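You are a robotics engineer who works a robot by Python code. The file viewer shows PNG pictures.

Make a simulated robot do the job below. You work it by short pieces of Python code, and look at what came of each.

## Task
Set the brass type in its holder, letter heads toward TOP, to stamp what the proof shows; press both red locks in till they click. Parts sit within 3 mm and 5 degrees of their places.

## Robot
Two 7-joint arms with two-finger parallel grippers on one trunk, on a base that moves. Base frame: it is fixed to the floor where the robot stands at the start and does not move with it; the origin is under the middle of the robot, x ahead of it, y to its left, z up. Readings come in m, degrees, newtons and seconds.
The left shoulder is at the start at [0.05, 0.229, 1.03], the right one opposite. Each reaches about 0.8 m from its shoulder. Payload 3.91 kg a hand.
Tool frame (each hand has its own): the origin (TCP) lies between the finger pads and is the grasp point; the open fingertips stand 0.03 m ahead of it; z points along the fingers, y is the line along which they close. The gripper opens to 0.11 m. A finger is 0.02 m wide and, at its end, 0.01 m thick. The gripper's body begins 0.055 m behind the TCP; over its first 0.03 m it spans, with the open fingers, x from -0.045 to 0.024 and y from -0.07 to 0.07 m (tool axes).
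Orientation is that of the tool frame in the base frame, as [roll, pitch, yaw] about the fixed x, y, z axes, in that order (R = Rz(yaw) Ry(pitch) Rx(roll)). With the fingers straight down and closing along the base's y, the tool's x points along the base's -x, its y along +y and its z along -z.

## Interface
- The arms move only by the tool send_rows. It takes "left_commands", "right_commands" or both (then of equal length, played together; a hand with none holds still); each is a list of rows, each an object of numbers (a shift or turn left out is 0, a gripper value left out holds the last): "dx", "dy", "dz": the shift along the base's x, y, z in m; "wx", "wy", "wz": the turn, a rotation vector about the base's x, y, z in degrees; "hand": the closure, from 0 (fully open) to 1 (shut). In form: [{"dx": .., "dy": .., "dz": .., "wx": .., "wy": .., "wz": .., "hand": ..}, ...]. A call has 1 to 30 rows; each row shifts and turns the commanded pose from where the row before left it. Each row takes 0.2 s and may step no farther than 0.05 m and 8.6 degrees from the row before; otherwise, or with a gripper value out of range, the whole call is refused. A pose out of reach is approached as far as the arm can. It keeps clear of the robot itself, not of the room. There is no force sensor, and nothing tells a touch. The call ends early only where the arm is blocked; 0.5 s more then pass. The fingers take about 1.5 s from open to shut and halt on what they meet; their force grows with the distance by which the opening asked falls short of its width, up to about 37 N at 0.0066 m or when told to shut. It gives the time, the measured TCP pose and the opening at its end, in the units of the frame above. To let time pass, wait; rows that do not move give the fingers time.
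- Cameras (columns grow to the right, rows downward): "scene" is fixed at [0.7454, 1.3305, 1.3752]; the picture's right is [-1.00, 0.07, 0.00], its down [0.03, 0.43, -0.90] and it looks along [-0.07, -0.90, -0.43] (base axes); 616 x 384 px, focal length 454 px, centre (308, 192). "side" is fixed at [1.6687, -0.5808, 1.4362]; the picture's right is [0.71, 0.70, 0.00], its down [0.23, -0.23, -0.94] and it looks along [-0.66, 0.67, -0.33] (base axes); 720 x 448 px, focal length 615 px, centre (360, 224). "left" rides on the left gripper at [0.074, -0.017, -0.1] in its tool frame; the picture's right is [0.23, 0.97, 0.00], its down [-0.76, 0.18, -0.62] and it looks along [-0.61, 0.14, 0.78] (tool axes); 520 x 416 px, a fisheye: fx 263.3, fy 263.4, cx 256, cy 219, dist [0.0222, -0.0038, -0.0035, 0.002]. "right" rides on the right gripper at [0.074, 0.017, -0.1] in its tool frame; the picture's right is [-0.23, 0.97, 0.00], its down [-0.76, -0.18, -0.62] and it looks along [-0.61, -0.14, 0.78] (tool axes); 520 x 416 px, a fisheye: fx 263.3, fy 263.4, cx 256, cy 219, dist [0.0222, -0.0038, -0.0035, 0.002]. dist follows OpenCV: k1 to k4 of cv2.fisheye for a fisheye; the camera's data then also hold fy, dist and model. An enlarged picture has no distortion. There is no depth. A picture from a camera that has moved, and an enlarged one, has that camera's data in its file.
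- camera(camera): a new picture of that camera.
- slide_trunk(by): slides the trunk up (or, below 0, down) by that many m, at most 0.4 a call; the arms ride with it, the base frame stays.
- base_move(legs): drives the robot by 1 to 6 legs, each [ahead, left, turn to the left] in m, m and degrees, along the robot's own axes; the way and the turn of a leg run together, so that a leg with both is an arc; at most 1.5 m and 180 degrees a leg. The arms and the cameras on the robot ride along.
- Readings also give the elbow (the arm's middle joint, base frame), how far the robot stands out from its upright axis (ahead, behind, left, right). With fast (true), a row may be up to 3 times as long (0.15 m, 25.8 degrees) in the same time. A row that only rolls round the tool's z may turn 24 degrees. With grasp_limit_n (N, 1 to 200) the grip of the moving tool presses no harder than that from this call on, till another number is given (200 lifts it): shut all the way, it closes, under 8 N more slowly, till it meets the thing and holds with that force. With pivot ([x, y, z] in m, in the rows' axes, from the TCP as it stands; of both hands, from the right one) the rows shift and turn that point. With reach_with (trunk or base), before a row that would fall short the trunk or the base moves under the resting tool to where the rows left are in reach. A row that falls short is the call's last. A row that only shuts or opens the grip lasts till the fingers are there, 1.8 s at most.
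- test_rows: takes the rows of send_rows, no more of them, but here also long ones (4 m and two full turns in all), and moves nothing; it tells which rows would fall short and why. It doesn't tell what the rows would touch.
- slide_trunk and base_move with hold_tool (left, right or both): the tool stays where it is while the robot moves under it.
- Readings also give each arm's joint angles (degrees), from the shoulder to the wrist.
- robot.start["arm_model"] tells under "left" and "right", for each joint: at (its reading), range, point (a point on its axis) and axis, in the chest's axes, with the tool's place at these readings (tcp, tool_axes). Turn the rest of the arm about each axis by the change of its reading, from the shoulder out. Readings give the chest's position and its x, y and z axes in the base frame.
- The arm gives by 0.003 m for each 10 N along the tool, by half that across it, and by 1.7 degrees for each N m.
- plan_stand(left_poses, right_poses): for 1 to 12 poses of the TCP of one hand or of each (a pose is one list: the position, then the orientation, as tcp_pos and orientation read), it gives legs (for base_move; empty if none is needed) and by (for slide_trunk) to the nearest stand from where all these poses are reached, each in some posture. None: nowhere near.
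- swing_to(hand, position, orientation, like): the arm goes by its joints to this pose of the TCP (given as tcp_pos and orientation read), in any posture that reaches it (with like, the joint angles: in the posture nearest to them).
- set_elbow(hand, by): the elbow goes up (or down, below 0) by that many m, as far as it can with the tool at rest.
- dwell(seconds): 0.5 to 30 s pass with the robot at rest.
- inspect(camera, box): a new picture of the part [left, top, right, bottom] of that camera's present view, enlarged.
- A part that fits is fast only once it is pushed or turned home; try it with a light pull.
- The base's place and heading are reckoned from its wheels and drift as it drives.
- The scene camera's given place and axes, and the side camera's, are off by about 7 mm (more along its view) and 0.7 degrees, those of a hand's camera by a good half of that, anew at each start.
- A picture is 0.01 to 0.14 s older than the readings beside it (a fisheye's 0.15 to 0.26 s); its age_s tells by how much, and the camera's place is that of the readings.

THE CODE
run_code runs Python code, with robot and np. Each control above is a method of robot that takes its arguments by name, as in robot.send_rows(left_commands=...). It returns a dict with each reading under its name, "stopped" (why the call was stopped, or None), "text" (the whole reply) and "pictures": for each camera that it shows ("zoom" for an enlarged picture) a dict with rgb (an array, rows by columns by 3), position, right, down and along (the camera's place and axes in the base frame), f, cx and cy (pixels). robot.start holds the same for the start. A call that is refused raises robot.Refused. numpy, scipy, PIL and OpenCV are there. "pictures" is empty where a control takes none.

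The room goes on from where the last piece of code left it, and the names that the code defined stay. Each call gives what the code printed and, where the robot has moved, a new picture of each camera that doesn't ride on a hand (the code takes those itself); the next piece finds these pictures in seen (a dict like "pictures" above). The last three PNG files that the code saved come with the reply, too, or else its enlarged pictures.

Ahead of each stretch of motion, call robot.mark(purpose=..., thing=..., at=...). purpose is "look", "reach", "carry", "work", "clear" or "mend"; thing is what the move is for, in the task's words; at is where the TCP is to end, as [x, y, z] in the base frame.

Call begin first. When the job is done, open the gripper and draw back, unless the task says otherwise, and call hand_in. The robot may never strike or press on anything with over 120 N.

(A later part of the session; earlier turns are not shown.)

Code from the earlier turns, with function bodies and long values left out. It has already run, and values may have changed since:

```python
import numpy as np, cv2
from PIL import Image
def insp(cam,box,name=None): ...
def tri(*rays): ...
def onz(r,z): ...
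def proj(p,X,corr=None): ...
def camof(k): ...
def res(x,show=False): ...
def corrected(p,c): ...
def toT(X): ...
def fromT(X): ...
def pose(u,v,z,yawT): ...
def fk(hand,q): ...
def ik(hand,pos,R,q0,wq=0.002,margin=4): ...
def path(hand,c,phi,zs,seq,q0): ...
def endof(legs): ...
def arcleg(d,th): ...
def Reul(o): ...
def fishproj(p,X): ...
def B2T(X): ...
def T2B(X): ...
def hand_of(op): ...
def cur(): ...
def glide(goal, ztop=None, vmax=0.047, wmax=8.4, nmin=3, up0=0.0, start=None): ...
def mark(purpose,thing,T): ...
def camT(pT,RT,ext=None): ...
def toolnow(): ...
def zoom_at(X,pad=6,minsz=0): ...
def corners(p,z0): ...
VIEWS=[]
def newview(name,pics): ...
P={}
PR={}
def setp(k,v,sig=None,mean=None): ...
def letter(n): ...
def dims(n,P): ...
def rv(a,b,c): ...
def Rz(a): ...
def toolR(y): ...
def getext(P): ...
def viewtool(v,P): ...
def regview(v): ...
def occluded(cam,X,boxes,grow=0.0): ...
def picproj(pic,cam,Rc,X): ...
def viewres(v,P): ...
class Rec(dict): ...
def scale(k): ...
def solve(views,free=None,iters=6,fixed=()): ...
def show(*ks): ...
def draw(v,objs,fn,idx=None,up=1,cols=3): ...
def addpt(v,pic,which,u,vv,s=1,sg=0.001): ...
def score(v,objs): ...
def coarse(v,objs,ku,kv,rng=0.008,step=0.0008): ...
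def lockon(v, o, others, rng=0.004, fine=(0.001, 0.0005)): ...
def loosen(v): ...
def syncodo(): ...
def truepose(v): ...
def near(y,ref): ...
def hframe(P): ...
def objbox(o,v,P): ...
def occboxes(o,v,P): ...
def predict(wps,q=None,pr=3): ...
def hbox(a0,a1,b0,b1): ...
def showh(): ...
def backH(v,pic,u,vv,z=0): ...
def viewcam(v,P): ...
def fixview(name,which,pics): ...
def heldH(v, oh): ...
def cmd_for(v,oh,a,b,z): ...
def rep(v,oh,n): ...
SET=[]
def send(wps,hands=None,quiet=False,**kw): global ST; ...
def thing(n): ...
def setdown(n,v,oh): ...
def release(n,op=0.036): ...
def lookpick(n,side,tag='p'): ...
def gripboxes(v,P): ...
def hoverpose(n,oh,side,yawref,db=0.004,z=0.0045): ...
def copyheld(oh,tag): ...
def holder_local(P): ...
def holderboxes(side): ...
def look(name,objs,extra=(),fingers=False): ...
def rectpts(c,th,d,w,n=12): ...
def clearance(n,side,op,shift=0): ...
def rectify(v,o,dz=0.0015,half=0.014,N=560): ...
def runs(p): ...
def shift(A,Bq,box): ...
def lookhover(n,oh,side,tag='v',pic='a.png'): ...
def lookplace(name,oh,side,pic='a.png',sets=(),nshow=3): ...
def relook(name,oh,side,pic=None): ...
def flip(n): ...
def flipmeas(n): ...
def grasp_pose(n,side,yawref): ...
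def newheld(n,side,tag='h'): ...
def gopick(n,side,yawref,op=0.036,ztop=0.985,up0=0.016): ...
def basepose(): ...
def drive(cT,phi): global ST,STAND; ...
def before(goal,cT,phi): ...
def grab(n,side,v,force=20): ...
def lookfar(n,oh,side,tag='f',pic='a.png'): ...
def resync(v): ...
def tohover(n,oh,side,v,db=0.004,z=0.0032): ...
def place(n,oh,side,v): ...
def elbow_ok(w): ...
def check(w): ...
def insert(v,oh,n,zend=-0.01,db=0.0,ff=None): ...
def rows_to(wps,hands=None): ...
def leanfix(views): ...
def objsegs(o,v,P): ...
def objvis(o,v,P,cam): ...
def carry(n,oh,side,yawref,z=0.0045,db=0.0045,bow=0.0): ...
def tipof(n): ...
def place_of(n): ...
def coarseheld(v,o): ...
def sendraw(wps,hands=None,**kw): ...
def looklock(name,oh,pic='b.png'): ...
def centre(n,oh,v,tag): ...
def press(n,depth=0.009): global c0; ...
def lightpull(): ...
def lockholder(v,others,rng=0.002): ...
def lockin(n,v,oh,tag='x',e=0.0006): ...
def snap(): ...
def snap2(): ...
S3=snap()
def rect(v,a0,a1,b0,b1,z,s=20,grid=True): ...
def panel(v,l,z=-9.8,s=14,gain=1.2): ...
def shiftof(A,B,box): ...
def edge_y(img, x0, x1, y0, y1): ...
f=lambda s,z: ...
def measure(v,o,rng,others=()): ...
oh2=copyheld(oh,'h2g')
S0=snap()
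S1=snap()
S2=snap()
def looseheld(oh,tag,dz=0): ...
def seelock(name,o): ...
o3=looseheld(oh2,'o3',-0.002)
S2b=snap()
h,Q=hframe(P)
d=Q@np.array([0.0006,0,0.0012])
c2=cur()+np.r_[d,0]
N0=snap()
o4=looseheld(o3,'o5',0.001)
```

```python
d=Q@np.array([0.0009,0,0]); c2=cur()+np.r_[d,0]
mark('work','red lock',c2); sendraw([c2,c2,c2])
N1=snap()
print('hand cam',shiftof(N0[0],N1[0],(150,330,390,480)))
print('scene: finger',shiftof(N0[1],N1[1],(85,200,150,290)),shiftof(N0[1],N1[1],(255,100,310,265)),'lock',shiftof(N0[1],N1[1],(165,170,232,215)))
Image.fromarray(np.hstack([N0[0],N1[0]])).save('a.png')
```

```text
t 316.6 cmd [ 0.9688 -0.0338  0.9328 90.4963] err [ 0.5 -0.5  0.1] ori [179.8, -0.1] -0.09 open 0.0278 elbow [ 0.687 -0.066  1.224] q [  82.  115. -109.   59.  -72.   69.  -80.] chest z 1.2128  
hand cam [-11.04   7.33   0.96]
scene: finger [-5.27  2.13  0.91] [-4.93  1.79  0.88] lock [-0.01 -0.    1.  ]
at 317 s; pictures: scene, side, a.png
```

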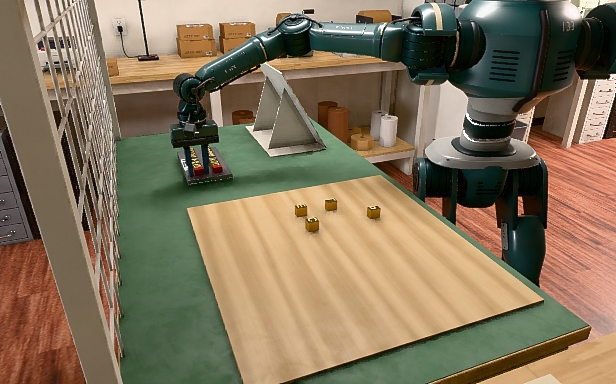

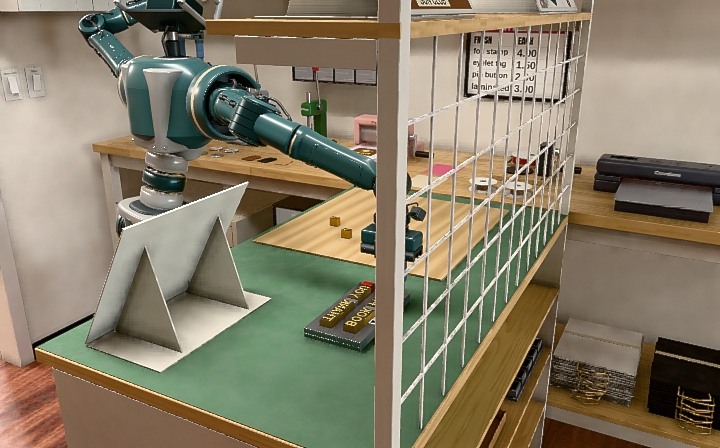

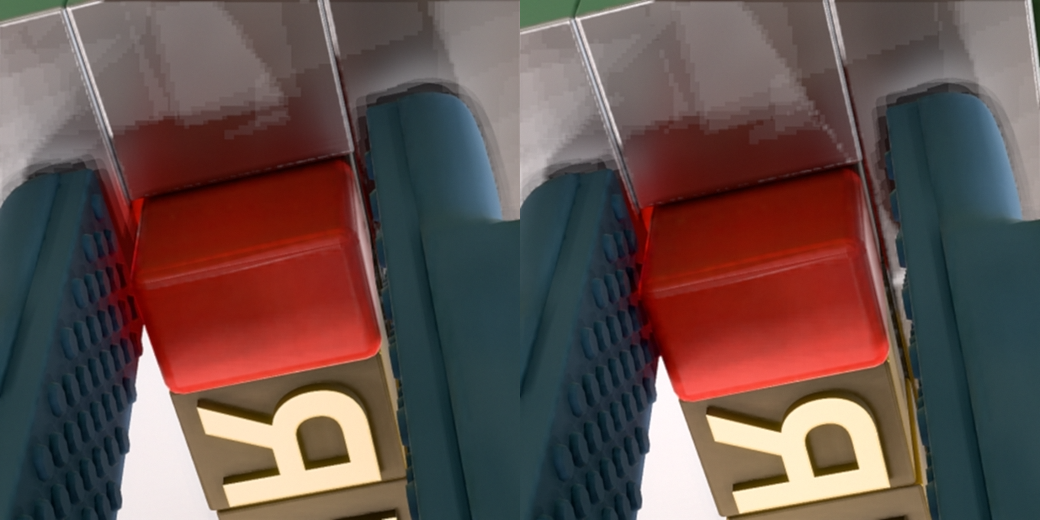

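```python
sendraw([c2],[hand_of(0.0249)],grasp_limit_n=1)
N2=snap()
print('hand cam lock',shiftof(N1[0],N2[0],(170,330,340,400)),'R',shiftof(N1[0],N2[0],(190,400,380,490)))
print('scene: finger',shiftof(N1[1],N2[1],(85,200,140,290)),shiftof(N1[1],N2[1],(255,100,310,265)),'lock',shiftof(N1[1],N2[1],(165,170,228,215)))
Image.fromarray(np.hstack([N1[0],N2[0]])).save('a.png'); Image.fromarray(np.hstack([S[1][100:330,60:460] for S in (N1,N2)])).resize((1600,460),Image.LANCZOS).save('b.png')
```

```text
t 317.5 cmd [ 0.9688 -0.0338  0.9328 90.4963] err [-0.1  1.  -0.4] ori [179.9, -0.1] -0.09 open 0.0241 elbow [ 0.687 -0.066  1.224] q [  81.  115. -109.   59.  -72.   69.  -80.] chest z 1.2128  
hand cam lock [16.47 -0.8   0.85] R [ 5.81 -1.7   0.97]
scene: finger [10.85 -2.31  0.9 ] [-4.55 -0.2   0.86] lock [-1.17 -5.1   0.73]
at 318 s; pictures: scene, side, a.png, b.png
```

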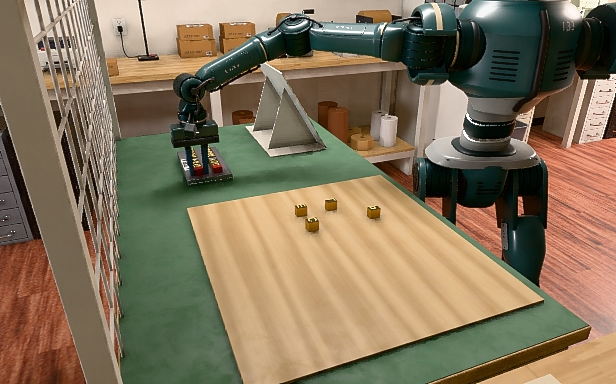

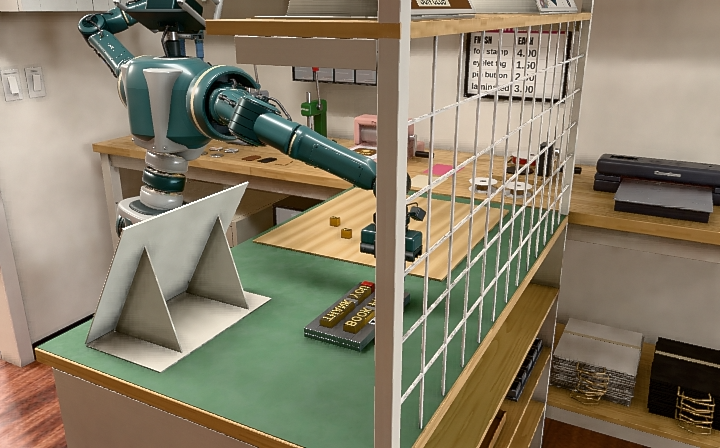

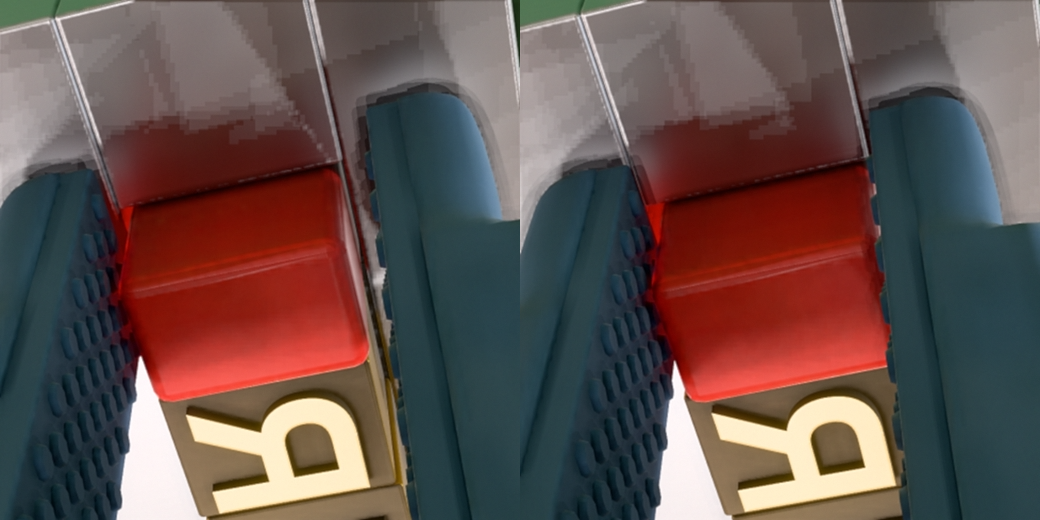

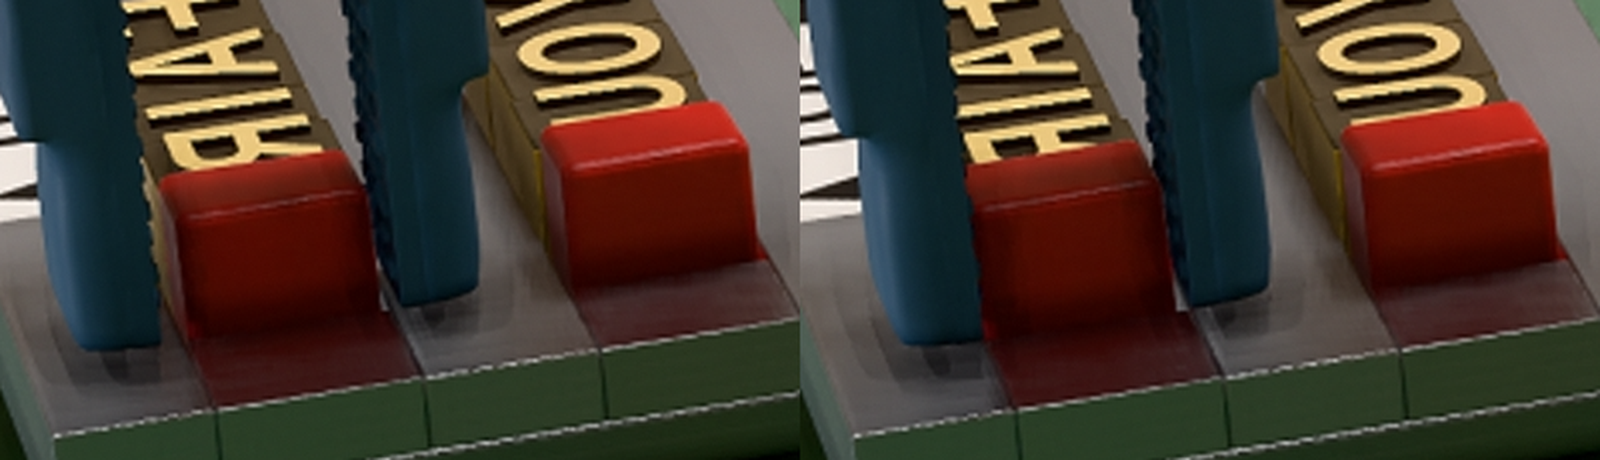

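```python
sendraw([c2,c2,c2],[hand_of(0.029),None,None],grasp_limit_n=37)
N3=snap()
LB=(165,170,228,215)
for nm,S in (('S0 before press',S0),('S1 pressed',S1),('S2 let go',S2),('N2 nudged',N2),('N3 let go',N3)): print(nm,shiftof(N1[1],S[1],LB))
Image.fromarray(np.hstack([N1[0],N3[0]])).save('a.png'); Image.fromarray(np.hstack([S[1][100:330,60:460] for S in (N1,N3)])).resize((1600,460),Image.LANCZOS).save('b.png')
```

```text
t 318.5 cmd [ 0.9688 -0.0338  0.9328 90.4963] err [ 0.6 -1.2 -1.5] ori [179.9, -0.1] -0.09 open 0.0288 elbow [ 0.687 -0.066  1.224] q [  82.  115. -109.   59.  -72.   69.  -80.] chest z 1.2128  
S0 before press [-0.7  -1.04  0.73]
S1 pressed [-0.03  0.01  1.  ]
S2 let go [0.   0.   0.99]
N2 nudged [-1.17 -5.1   0.73]
N3 let go [-1.06 -4.91  0.72]
at 319 s; pictures: scene, side, a.png, b.png
```

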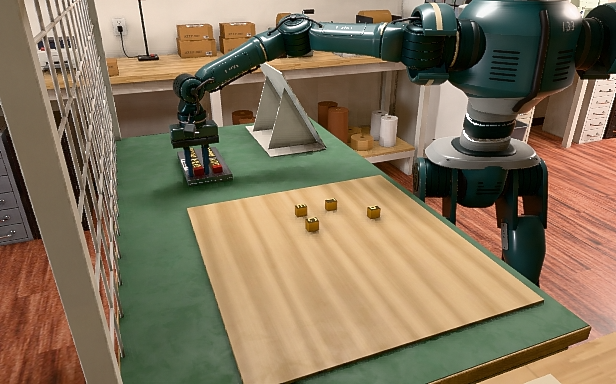

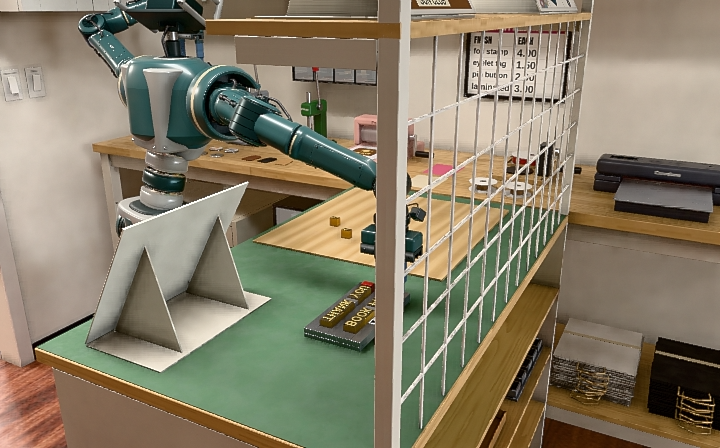

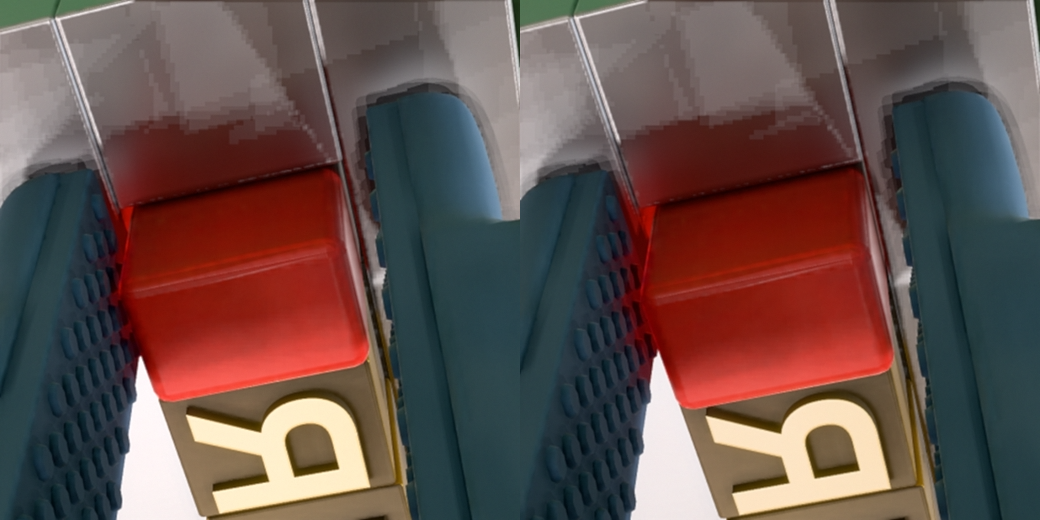

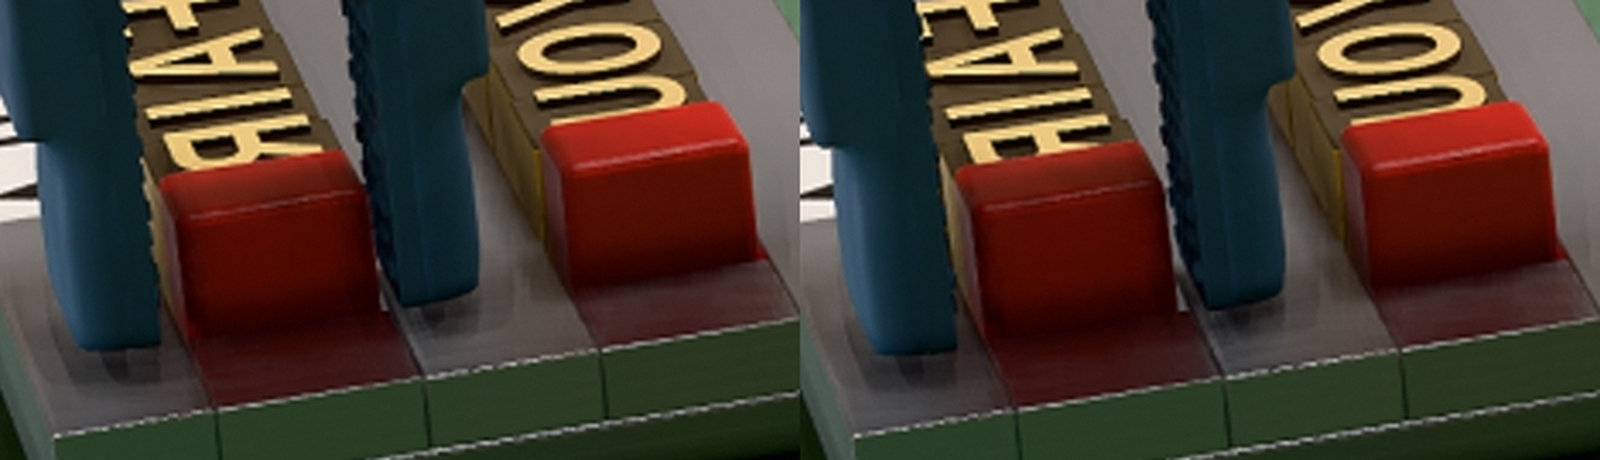

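```python
LB2=(165,163,228,208)
for nm,S in (('S0 before press',S0),('N2',N2),('N1',N1)): print(nm,shiftof(N3[1],S[1],LB2),shiftof(N3[1],S[1],(160,192,236,208)))
print('line-2 lock since:',[shiftof(N3[1],S[1],(325,145,445,235)) for S in (S0,S3,N1)])
# fit both locks with the fixed scene camera
for nm,S in (('S0',S0),('N1',N1),('N3',N3)): print(nm,edge_y(S[1],165,220,165,190))
big=[insp('scene',[190,160,230,185])['rgb']]
Image.fromarray(big[0]).resize((1540,960),Image.LANCZOS).save('a.png')
```

```text
S0 before press [0.01 0.09 0.99] [ 1.57 -0.01  0.93]
N2 [-0.14 -0.08  0.99] [-0.94  0.03  0.93]
N1 [0.18 0.31 0.75] [-2.06  5.01  0.88]
line-2 lock since: [array([-0.08,  0.  ,  0.99]), array([-0.08,  0.  ,  0.99]), array([ 0.01, -0.  ,  1.  ])]
S0 [171.372  -0.078]
N1 [172.728  -0.084]
N3 [171.147  -0.091]
at 319 s; pictures: a.png
```

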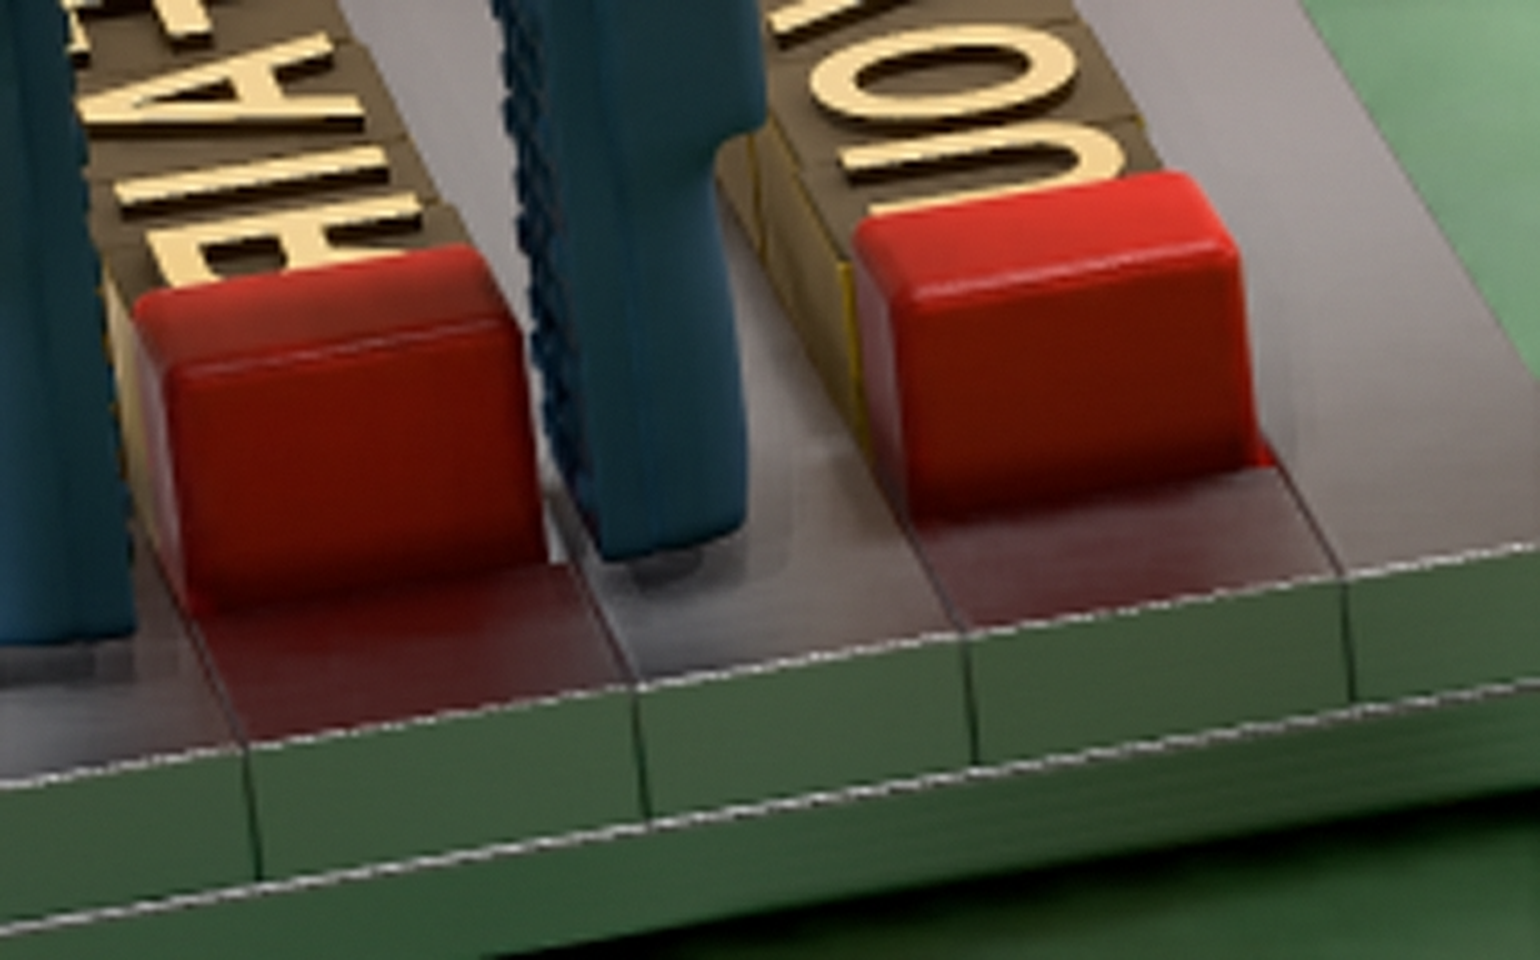

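```python
d=Q@np.array([-0.0017,0,0.0008]); c3=cur()+np.r_[d,0]
mark('mend','red lock',c3); sendraw([c3,c3,c3])
N4=snap()
def offs(S):
    # the hand's sideways and upward offset (mm) from where it held the lock when pressed home
    a=shiftof(S1[1],S[1],(85,200,140,290)); b=shiftof(S1[1],S[1],(255,100,310,265)); m=(np.array(a[:2])+np.array(b[:2]))/2
    print('fingers',a,b,'lock',shiftof(N1[1],S[1],(160,192,236,212)),shiftof(N1[1],S[1],LB)); return m
print(offs(N0),offs(N3),offs(N4))
Image.fromarray(np.hstack([N0[0],N4[0]])).save('a.png')
```

```text
t 319.2 cmd [ 0.9671 -0.0339  0.9336 90.4963] err [-0.8  0.1 -0.6] ori [179.9, -0.1] -0.09 open 0.0288 elbow [ 0.683 -0.07   1.225] q [  81.  115. -109.   60.  -72.   69.  -80.] chest z 1.2128  
fingers [-10.58   0.98   0.9 ] [ 9.72 -0.76  0.74] lock [ 0.02 -0.01  0.96] [-0. -0.  1.]
fingers [-18.39   2.89   0.78] [7.4  2.85 0.79] lock [-3.57 -3.94  0.86] [-1.06 -4.91  0.72]
fingers [-8.96  0.46  0.93] [16.12 -3.39  0.65] lock [-3.8  -3.96  0.81] [-1.04 -4.91  0.72]
[-0.43  0.11] [-5.495  2.87 ] [ 3.58  -1.465]
at 319 s; pictures: scene, side, a.png
```

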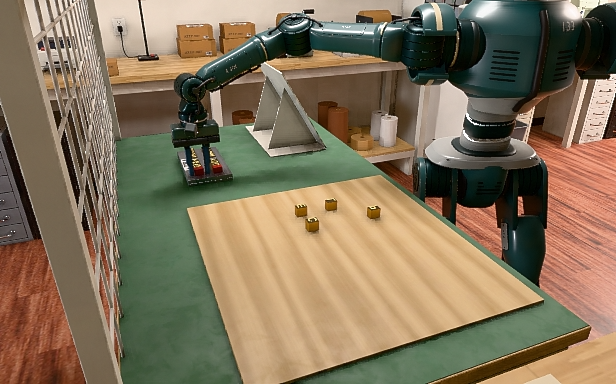

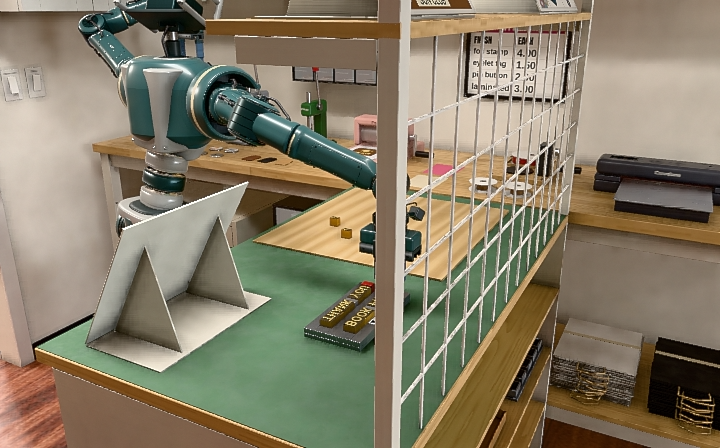

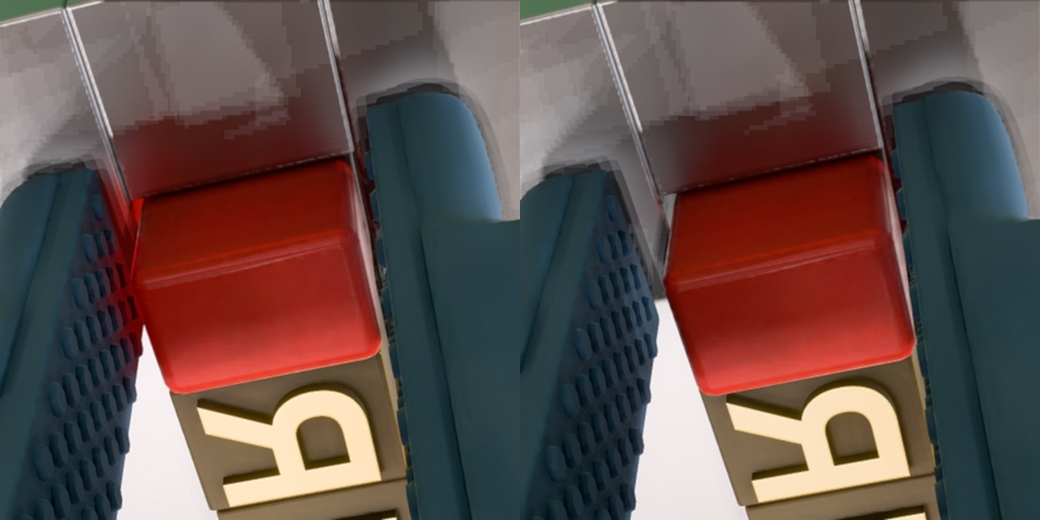

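```python
d=Q@np.array([0.0009,0,0]); c4=cur()+np.r_[d,0]
sendraw([c4,c4])
N5=snap(); m=offs(N5); print(m)
```

```text
t 319.7 cmd [ 0.968  -0.0338  0.9336 90.4963] err [-1.  -0.9 -0.5] ori [179.9, -0.1] -0.09 open 0.0288 elbow [ 0.687 -0.067  1.22 ] q [  81.  115. -109.   60.  -72.   69.  -80.] chest z 1.2128  
fingers [-12.78   0.95   0.91] [12.25 -2.57  0.7 ] lock [ 1.63 -4.96  0.82] [-1.04 -4.9   0.72]
[-0.265 -0.81 ]
at 320 s; pictures: scene, side, 1162_zoom.png, 1163_zoom.png
```

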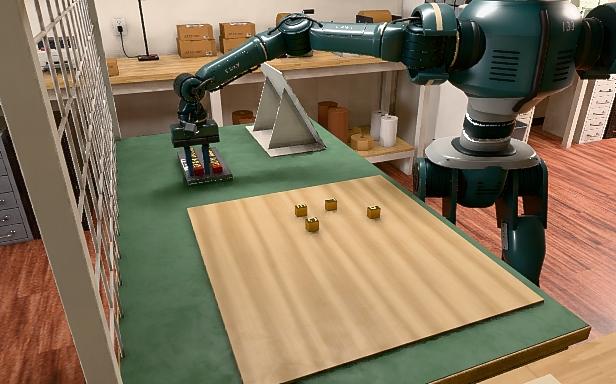

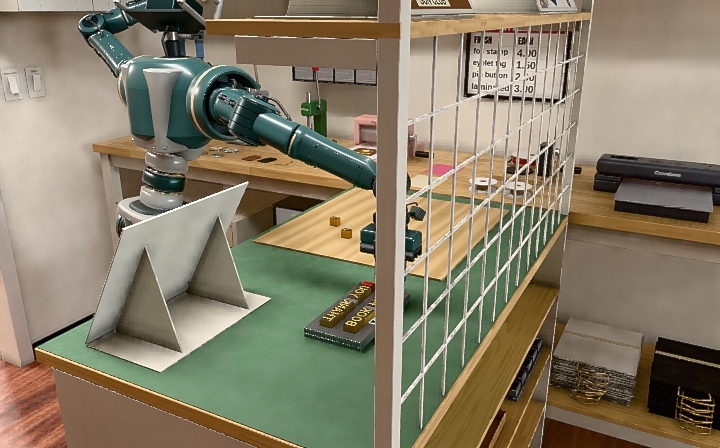

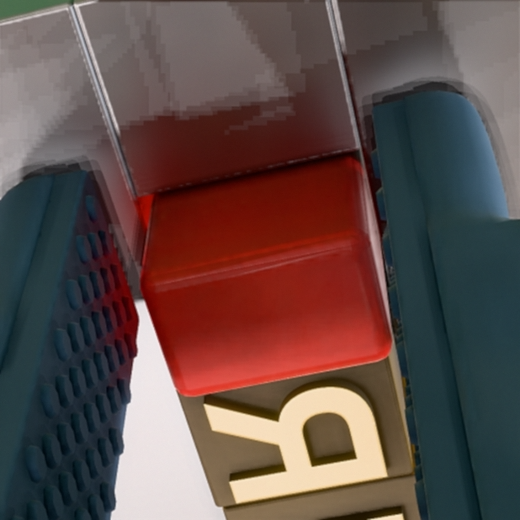

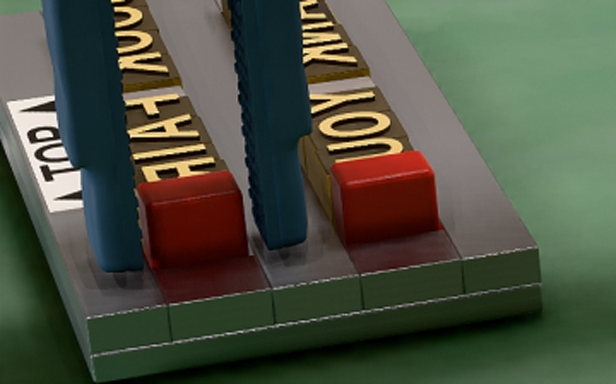

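```python
c0=cur()-[0,0,0.0012,0]; mark('work','red lock',c0)
sendraw([c4]+[c0+[0,0,-z,0] for z in(0.002,0.006,0.009,0.0105,0.0105,0.0105,0.007,0.004,0.002,0.0012,0.0012)],[1.0]+[None]*11,grasp_limit_n=37)
K1=snap()
c1=cur(); sendraw([c1],[hand_of(0.028)])
K2=snap()
print(offs(K1),offs(K2))
Image.fromarray(np.hstack([N5[0],K1[0],K2[0]])).save('a.png'); Image.fromarray(np.hstack([S[1][100:330,60:460] for S in (N5,K1,K2)])).resize((1800,345),Image.LANCZOS).save('b.png')
```

```text
t 322.5 cmd [ 0.968  -0.0338  0.9312 90.4963] err [-0.2 -1.1  0.1] ori [-180.0, -0.1] -0.09 open 0.0227 elbow [ 0.686 -0.064  1.224] q [  81.  115. -109.   59.  -72.   69.  -80.] chest z 1.2127  
t 323.1 cmd [ 0.968  -0.0338  0.9312 90.4963] err [ 0.3 -0.  -0.4] ori [-180.0, -0.1] -0.09 open 0.0274 elbow [ 0.689 -0.064  1.224] q [  81.  114. -110.   59.  -72.   69.  -80.] chest z 1.2128  
fingers [-0.19  0.22  0.92] [0.65 3.71 0.92] lock [0.08 0.03 0.95] [0.01 0.01 1.  ]
fingers [-14.64   7.74   0.73] [5.81 7.81 0.83] lock [-0.02  0.01  0.98] [-0.01  0.    1.  ]
[0.23  1.965] [-4.415  7.775]
at 323 s; pictures: scene, side, a.png, b.png
```

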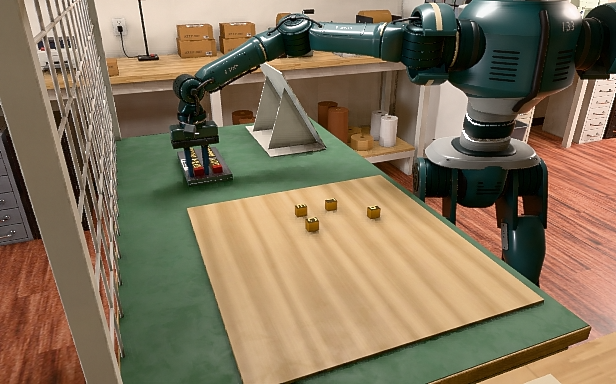

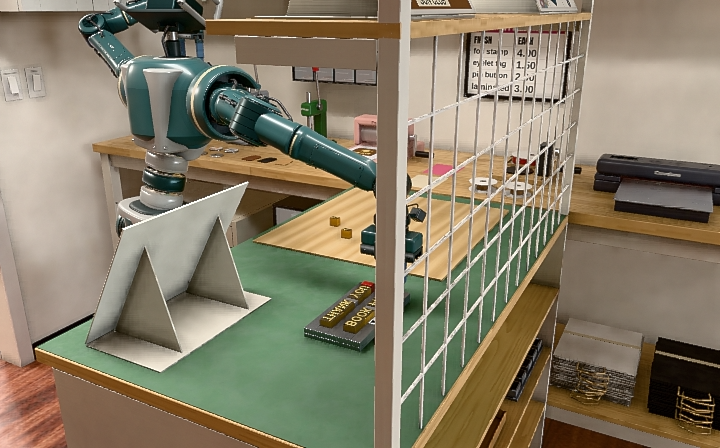

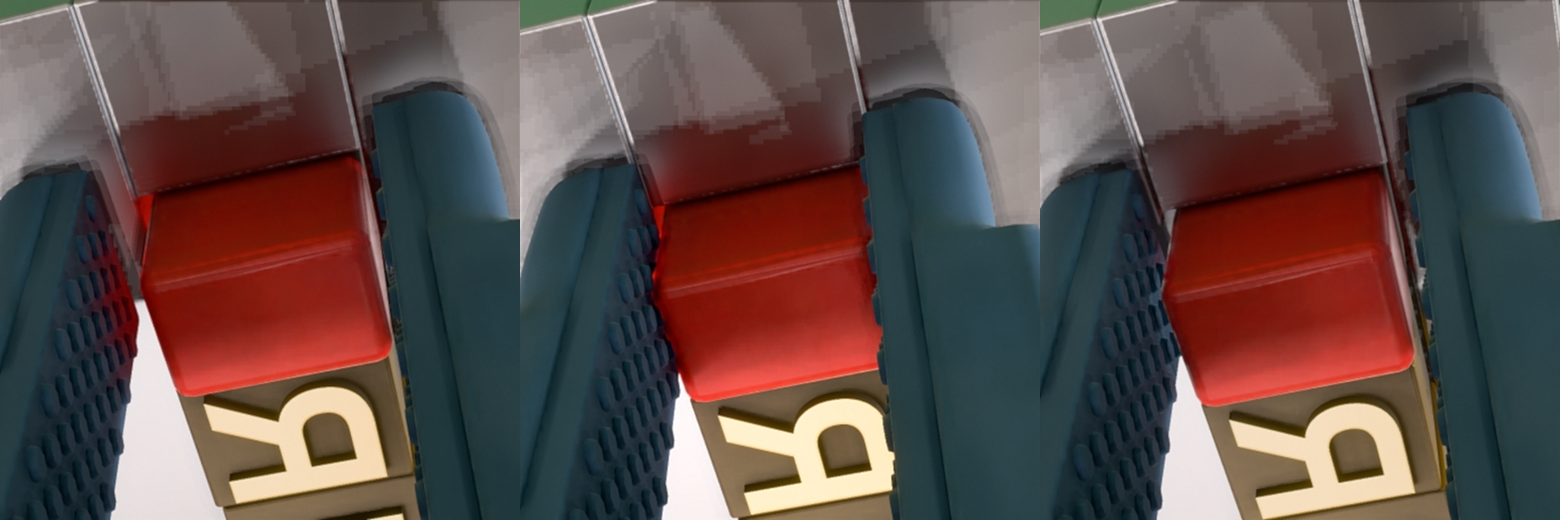

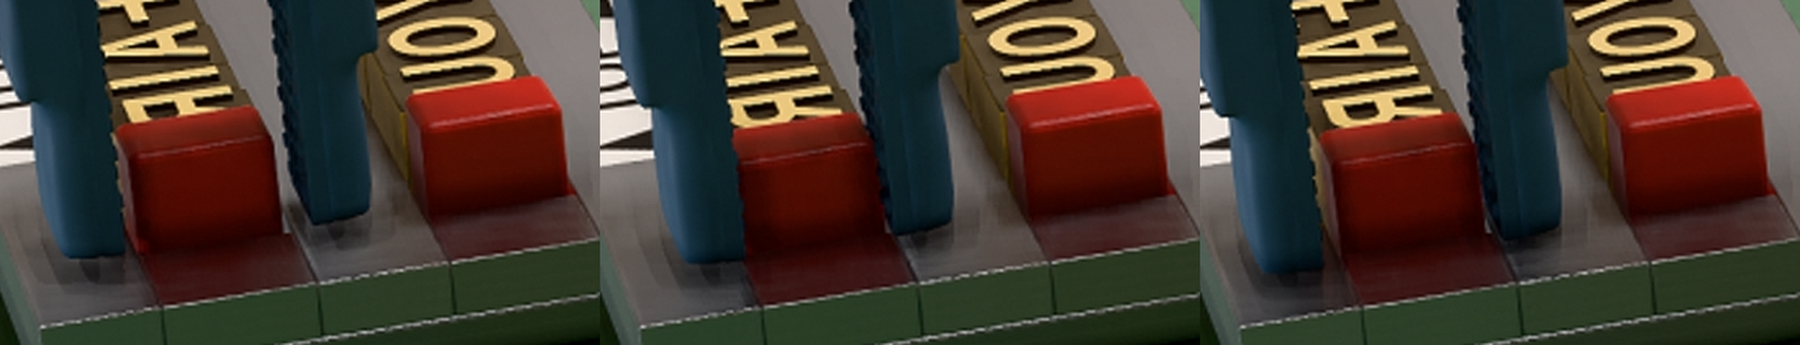

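```python
d=Q@np.array([-0.001,0,0.0012]); c5=cur()+np.r_[d,0]
mark('work','red lock',c5); sendraw([c5,c5,c5])
K3=snap(); print(offs(K3))
Image.fromarray(np.hstack([N0[0],K3[0]])).save('a.png')
```

```text
t 323.8 cmd [ 0.967  -0.0339  0.9324 90.4963] err [-0.  -1.1 -0. ] ori [-180.0, -0.1] -0.09 open 0.0274 elbow [ 0.685 -0.068  1.228] q [  81.  115. -109.   60.  -72.   69.  -80.] chest z 1.2128  
fingers [-8.89  0.93  0.91] [11.17 -0.53  0.73] lock [ 0.01 -0.    0.95] [0.   0.01 1.  ]
[1.14 0.2 ]
at 324 s; pictures: scene, side, a.png
```

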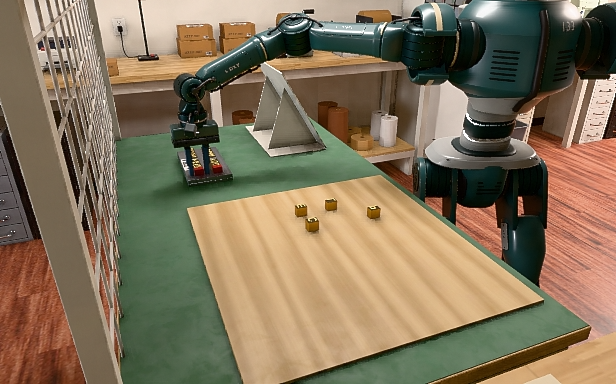

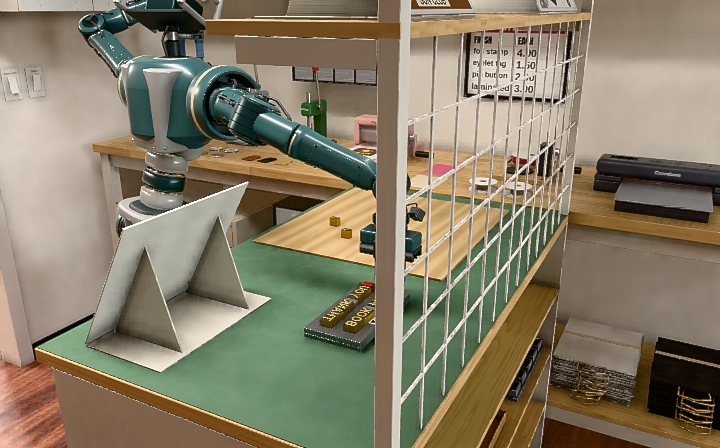

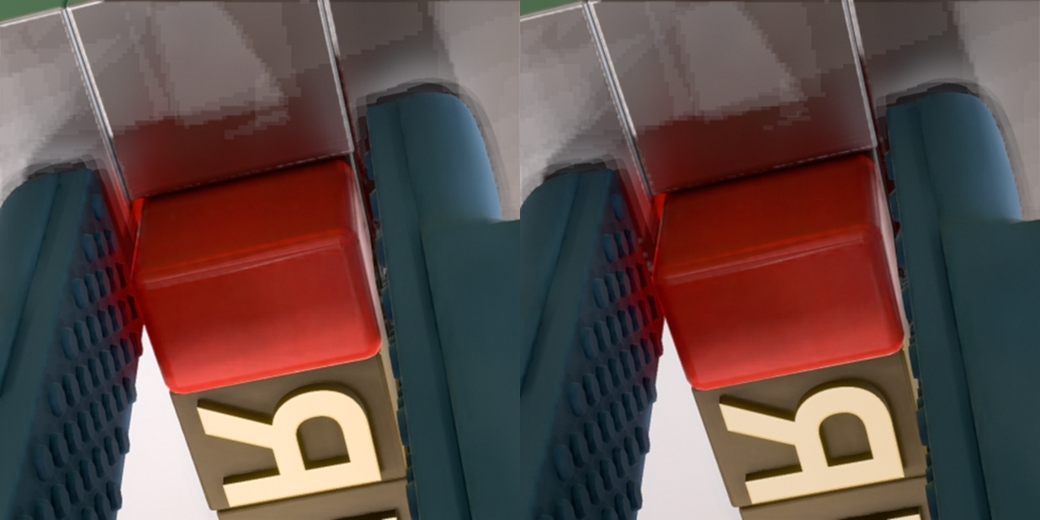

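```python
def gap(S):
    R_=shiftof(K1[0],S[0],(350,85,490,250)); L_=shiftof(K1[0],S[0],(15,155,125,420)); return round(R_[0]-L_[0],2)
sendraw([c5],[1.0],grasp_limit_n=1); robot.dwell(seconds=0.8)
K4=snap(); print(offs(K4),'gap',gap(K4))
if abs(shiftof(N1[1],K4[1],LB)[1])<0.3:
    sendraw([c5+[0,0,z,0] for z in(0.0004,0.0008,0.0008,0.0008)])
    K5=snap(); print(offs(K5),'gap',gap(K5))
    Image.fromarray(np.hstack([K4[0],K5[0]])).save('a.png'); Image.fromarray(np.hstack([S[1][100:330,60:460] for S in (K4,K5)])).resize((1600,460),Image.LANCZOS).save('b.png')
```

```text
t 324.6 cmd [ 0.967  -0.0339  0.9324 90.4963] err [ 0.7  0.7 -1.5] ori [179.9, -0.2] -0.09 open 0.0235 elbow [ 0.686 -0.068  1.225] q [  81.  115. -109.   60.  -72.   69.  -80.] chest z 1.2128  
fingers [-1.99  0.29  0.92] [2.49 2.31 0.89] lock [-0.61  0.06  0.96] [-0.04 -0.    1.  ]
[0.25 1.3 ] gap 10.57
t 326.3 cmd [ 0.967  -0.0339  0.9332 90.4963] err [ 0.7  0.7 -2.3] ori [179.9, -0.2] -0.09 open 0.0235 elbow [ 0.687 -0.067  1.228] q [  81.  115. -109.   60.  -72.   69.  -80.] chest z 1.2128  
fingers [-1.97  0.28  0.92] [2.5  2.38 0.89] lock [-0.57  0.06  0.96] [-0.04 -0.    1.  ]
[0.265 1.33 ] gap 10.57
at 326 s; pictures: scene, side, a.png, b.png
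```

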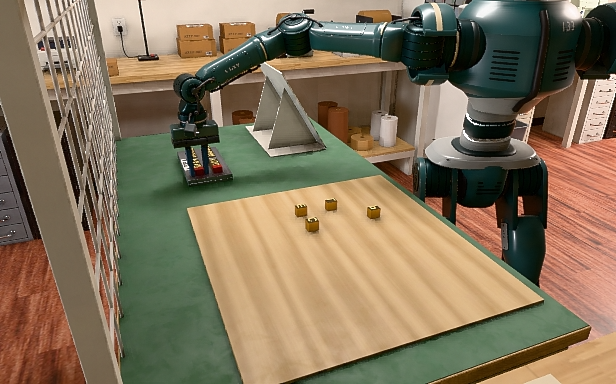

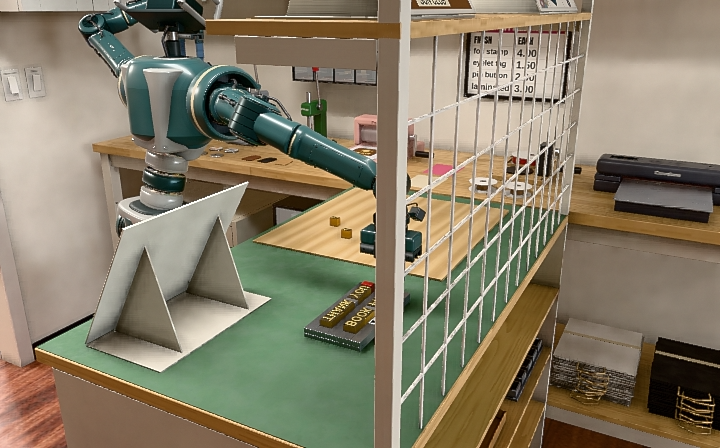

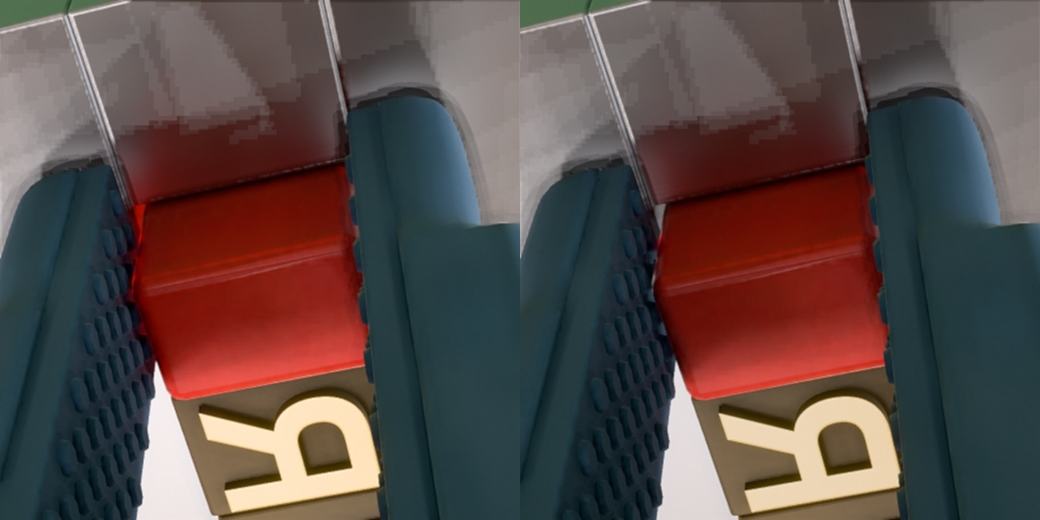

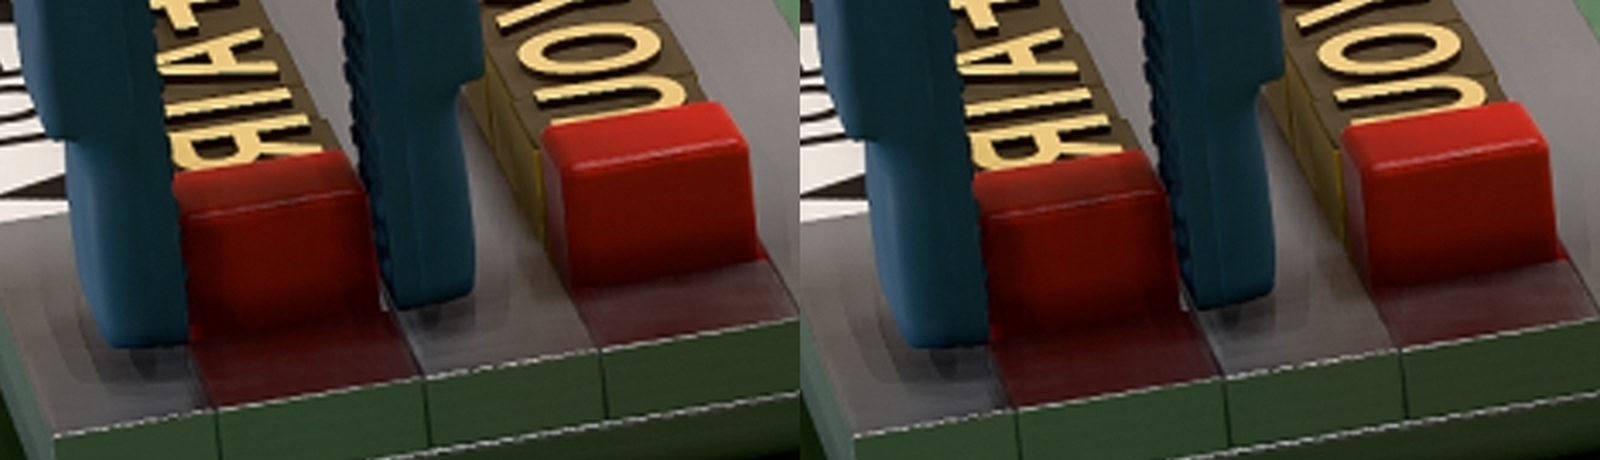

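```python
sendraw([c5+[0,0,z,0] for z in(0.0013,0.0018,0.0018,0.0018)])
K6=snap(); print(offs(K6),'gap',gap(K6))
Image.fromarray(np.hstack([K4[0],K6[0]])).save('a.png'); Image.fromarray(np.hstack([S[1][100:330,60:460] for S in (K4,K6)])).resize((1600,460),Image.LANCZOS).save('b.png')
```

```text
t 327.2 cmd [ 0.967  -0.0339  0.9342 90.4963] err [-0.1 -1.5 -1.9] ori [-180.0, -0.1] -0.09 open 0.0235 elbow [ 0.687 -0.067  1.228] q [  81.  115. -109.   60.  -72.   69.  -80.] chest z 1.2128  
fingers [-0.82 -0.47  0.92] [ 2.27 -2.39  0.85] lock [-2.9  -4.99  0.83] [-1.6  -5.36  0.74]
[ 0.725 -1.43 ] gap 10.62
at 327 s; pictures: scene, side, a.png, b.png
```

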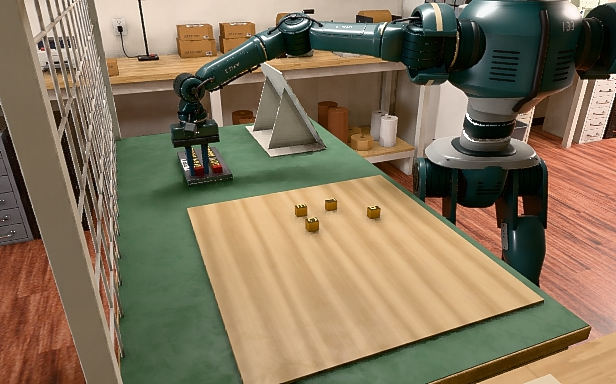

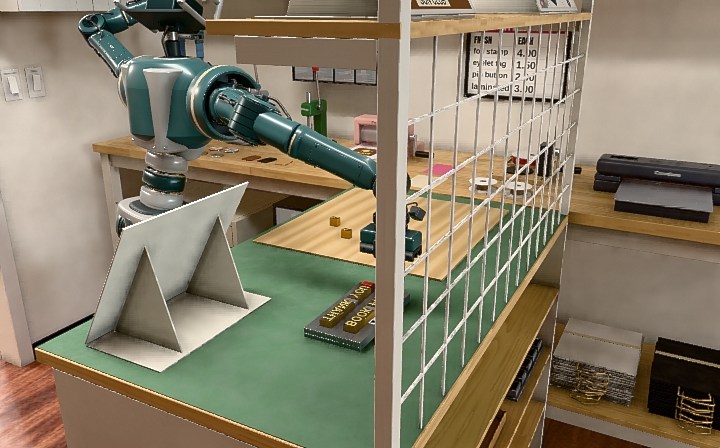

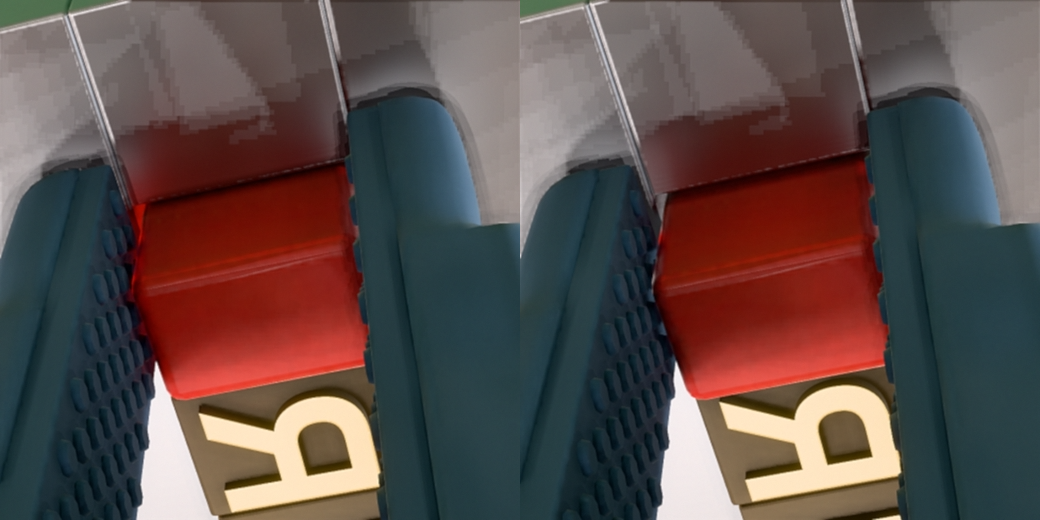

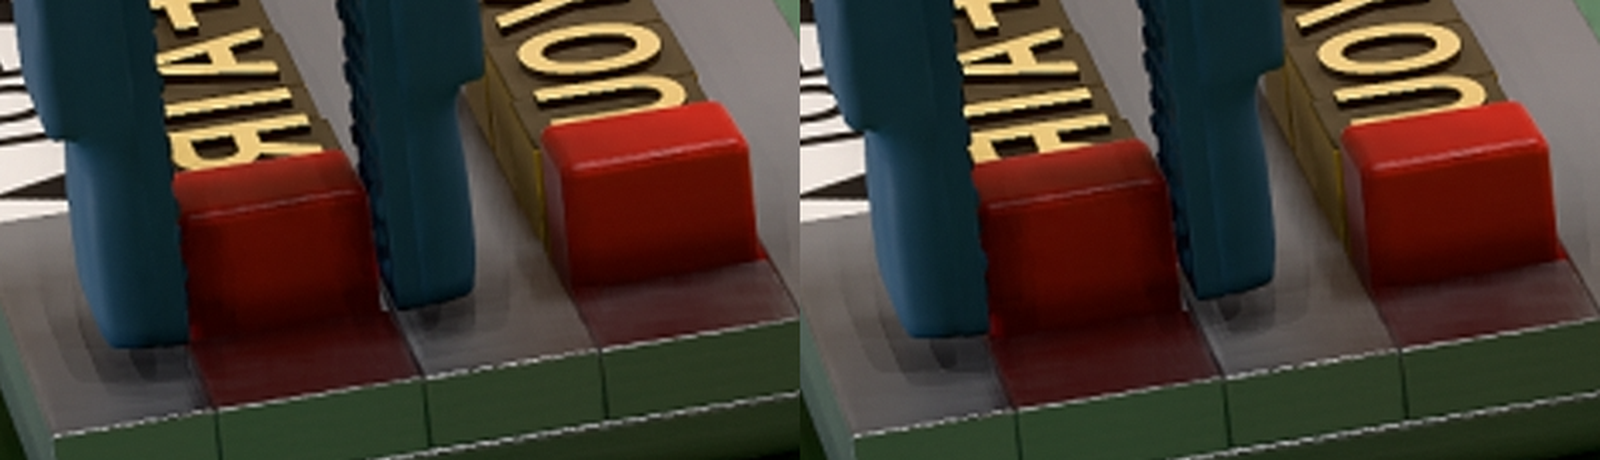

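```python
a=cur(); goal=a+np.r_[Q@np.array([0.0002,-0.0002,0]),0]; goal[2]=a[2]+0.0108
f=lambda s,z: np.r_[a[:2]+(goal[:2]-a[:2])*s,z,a[3]]
w=[f(0,a[2]),f(0,a[2]+0.004),f(0,0.950),f(0.5,0.965),f(1,0.977),f(1,0.982),f(1,0.977),f(1,0.966),f(1,0.956),f(1,goal[2]+0.003),goal,goal,goal]
mark('mend','red lock',goal-[0,0,0.012,0])
send(w,[1.0]+[None]*(len(w)-1),grasp_limit_n=37)
oh=looseheld(oh2,'hk',-0.0005); P[oh+'.u']-=0.0005; PR[oh+'.v']=(0,0.0002)
v=seelock('lock2k',oh)
```

```text
t 329.9 cmd [ 0.9672 -0.0341  0.945  90.4963] err [ 0.5 -0.7 -1.5] ori [-180.0, -0.1] -0.09 open 0.0229 elbow [ 0.685 -0.071  1.229] q [  80.  116. -106.   60.  -73.   70.  -80.] chest z 1.2129  
fit 0.36 lock2 off its place: across 0.15 along 1.44, bottom over the top 3.17 mm, turn -0.15, tilt [ 0.82 -0.88]  true-cmd [ 0.03  0.94 -0.96 -0.12]
lock2@hk.u -4.87(0.29)  lock2@hk.v 0.13(0.13)  lock2@hk.z 29.16(0.48)  lock2@hk.rx 0.70(0.30)  lock2@hk.ry 0.71(0.46)  lock2@hk.rz 0.20(0.36)
at 330 s; pictures: scene, side, c.png
```

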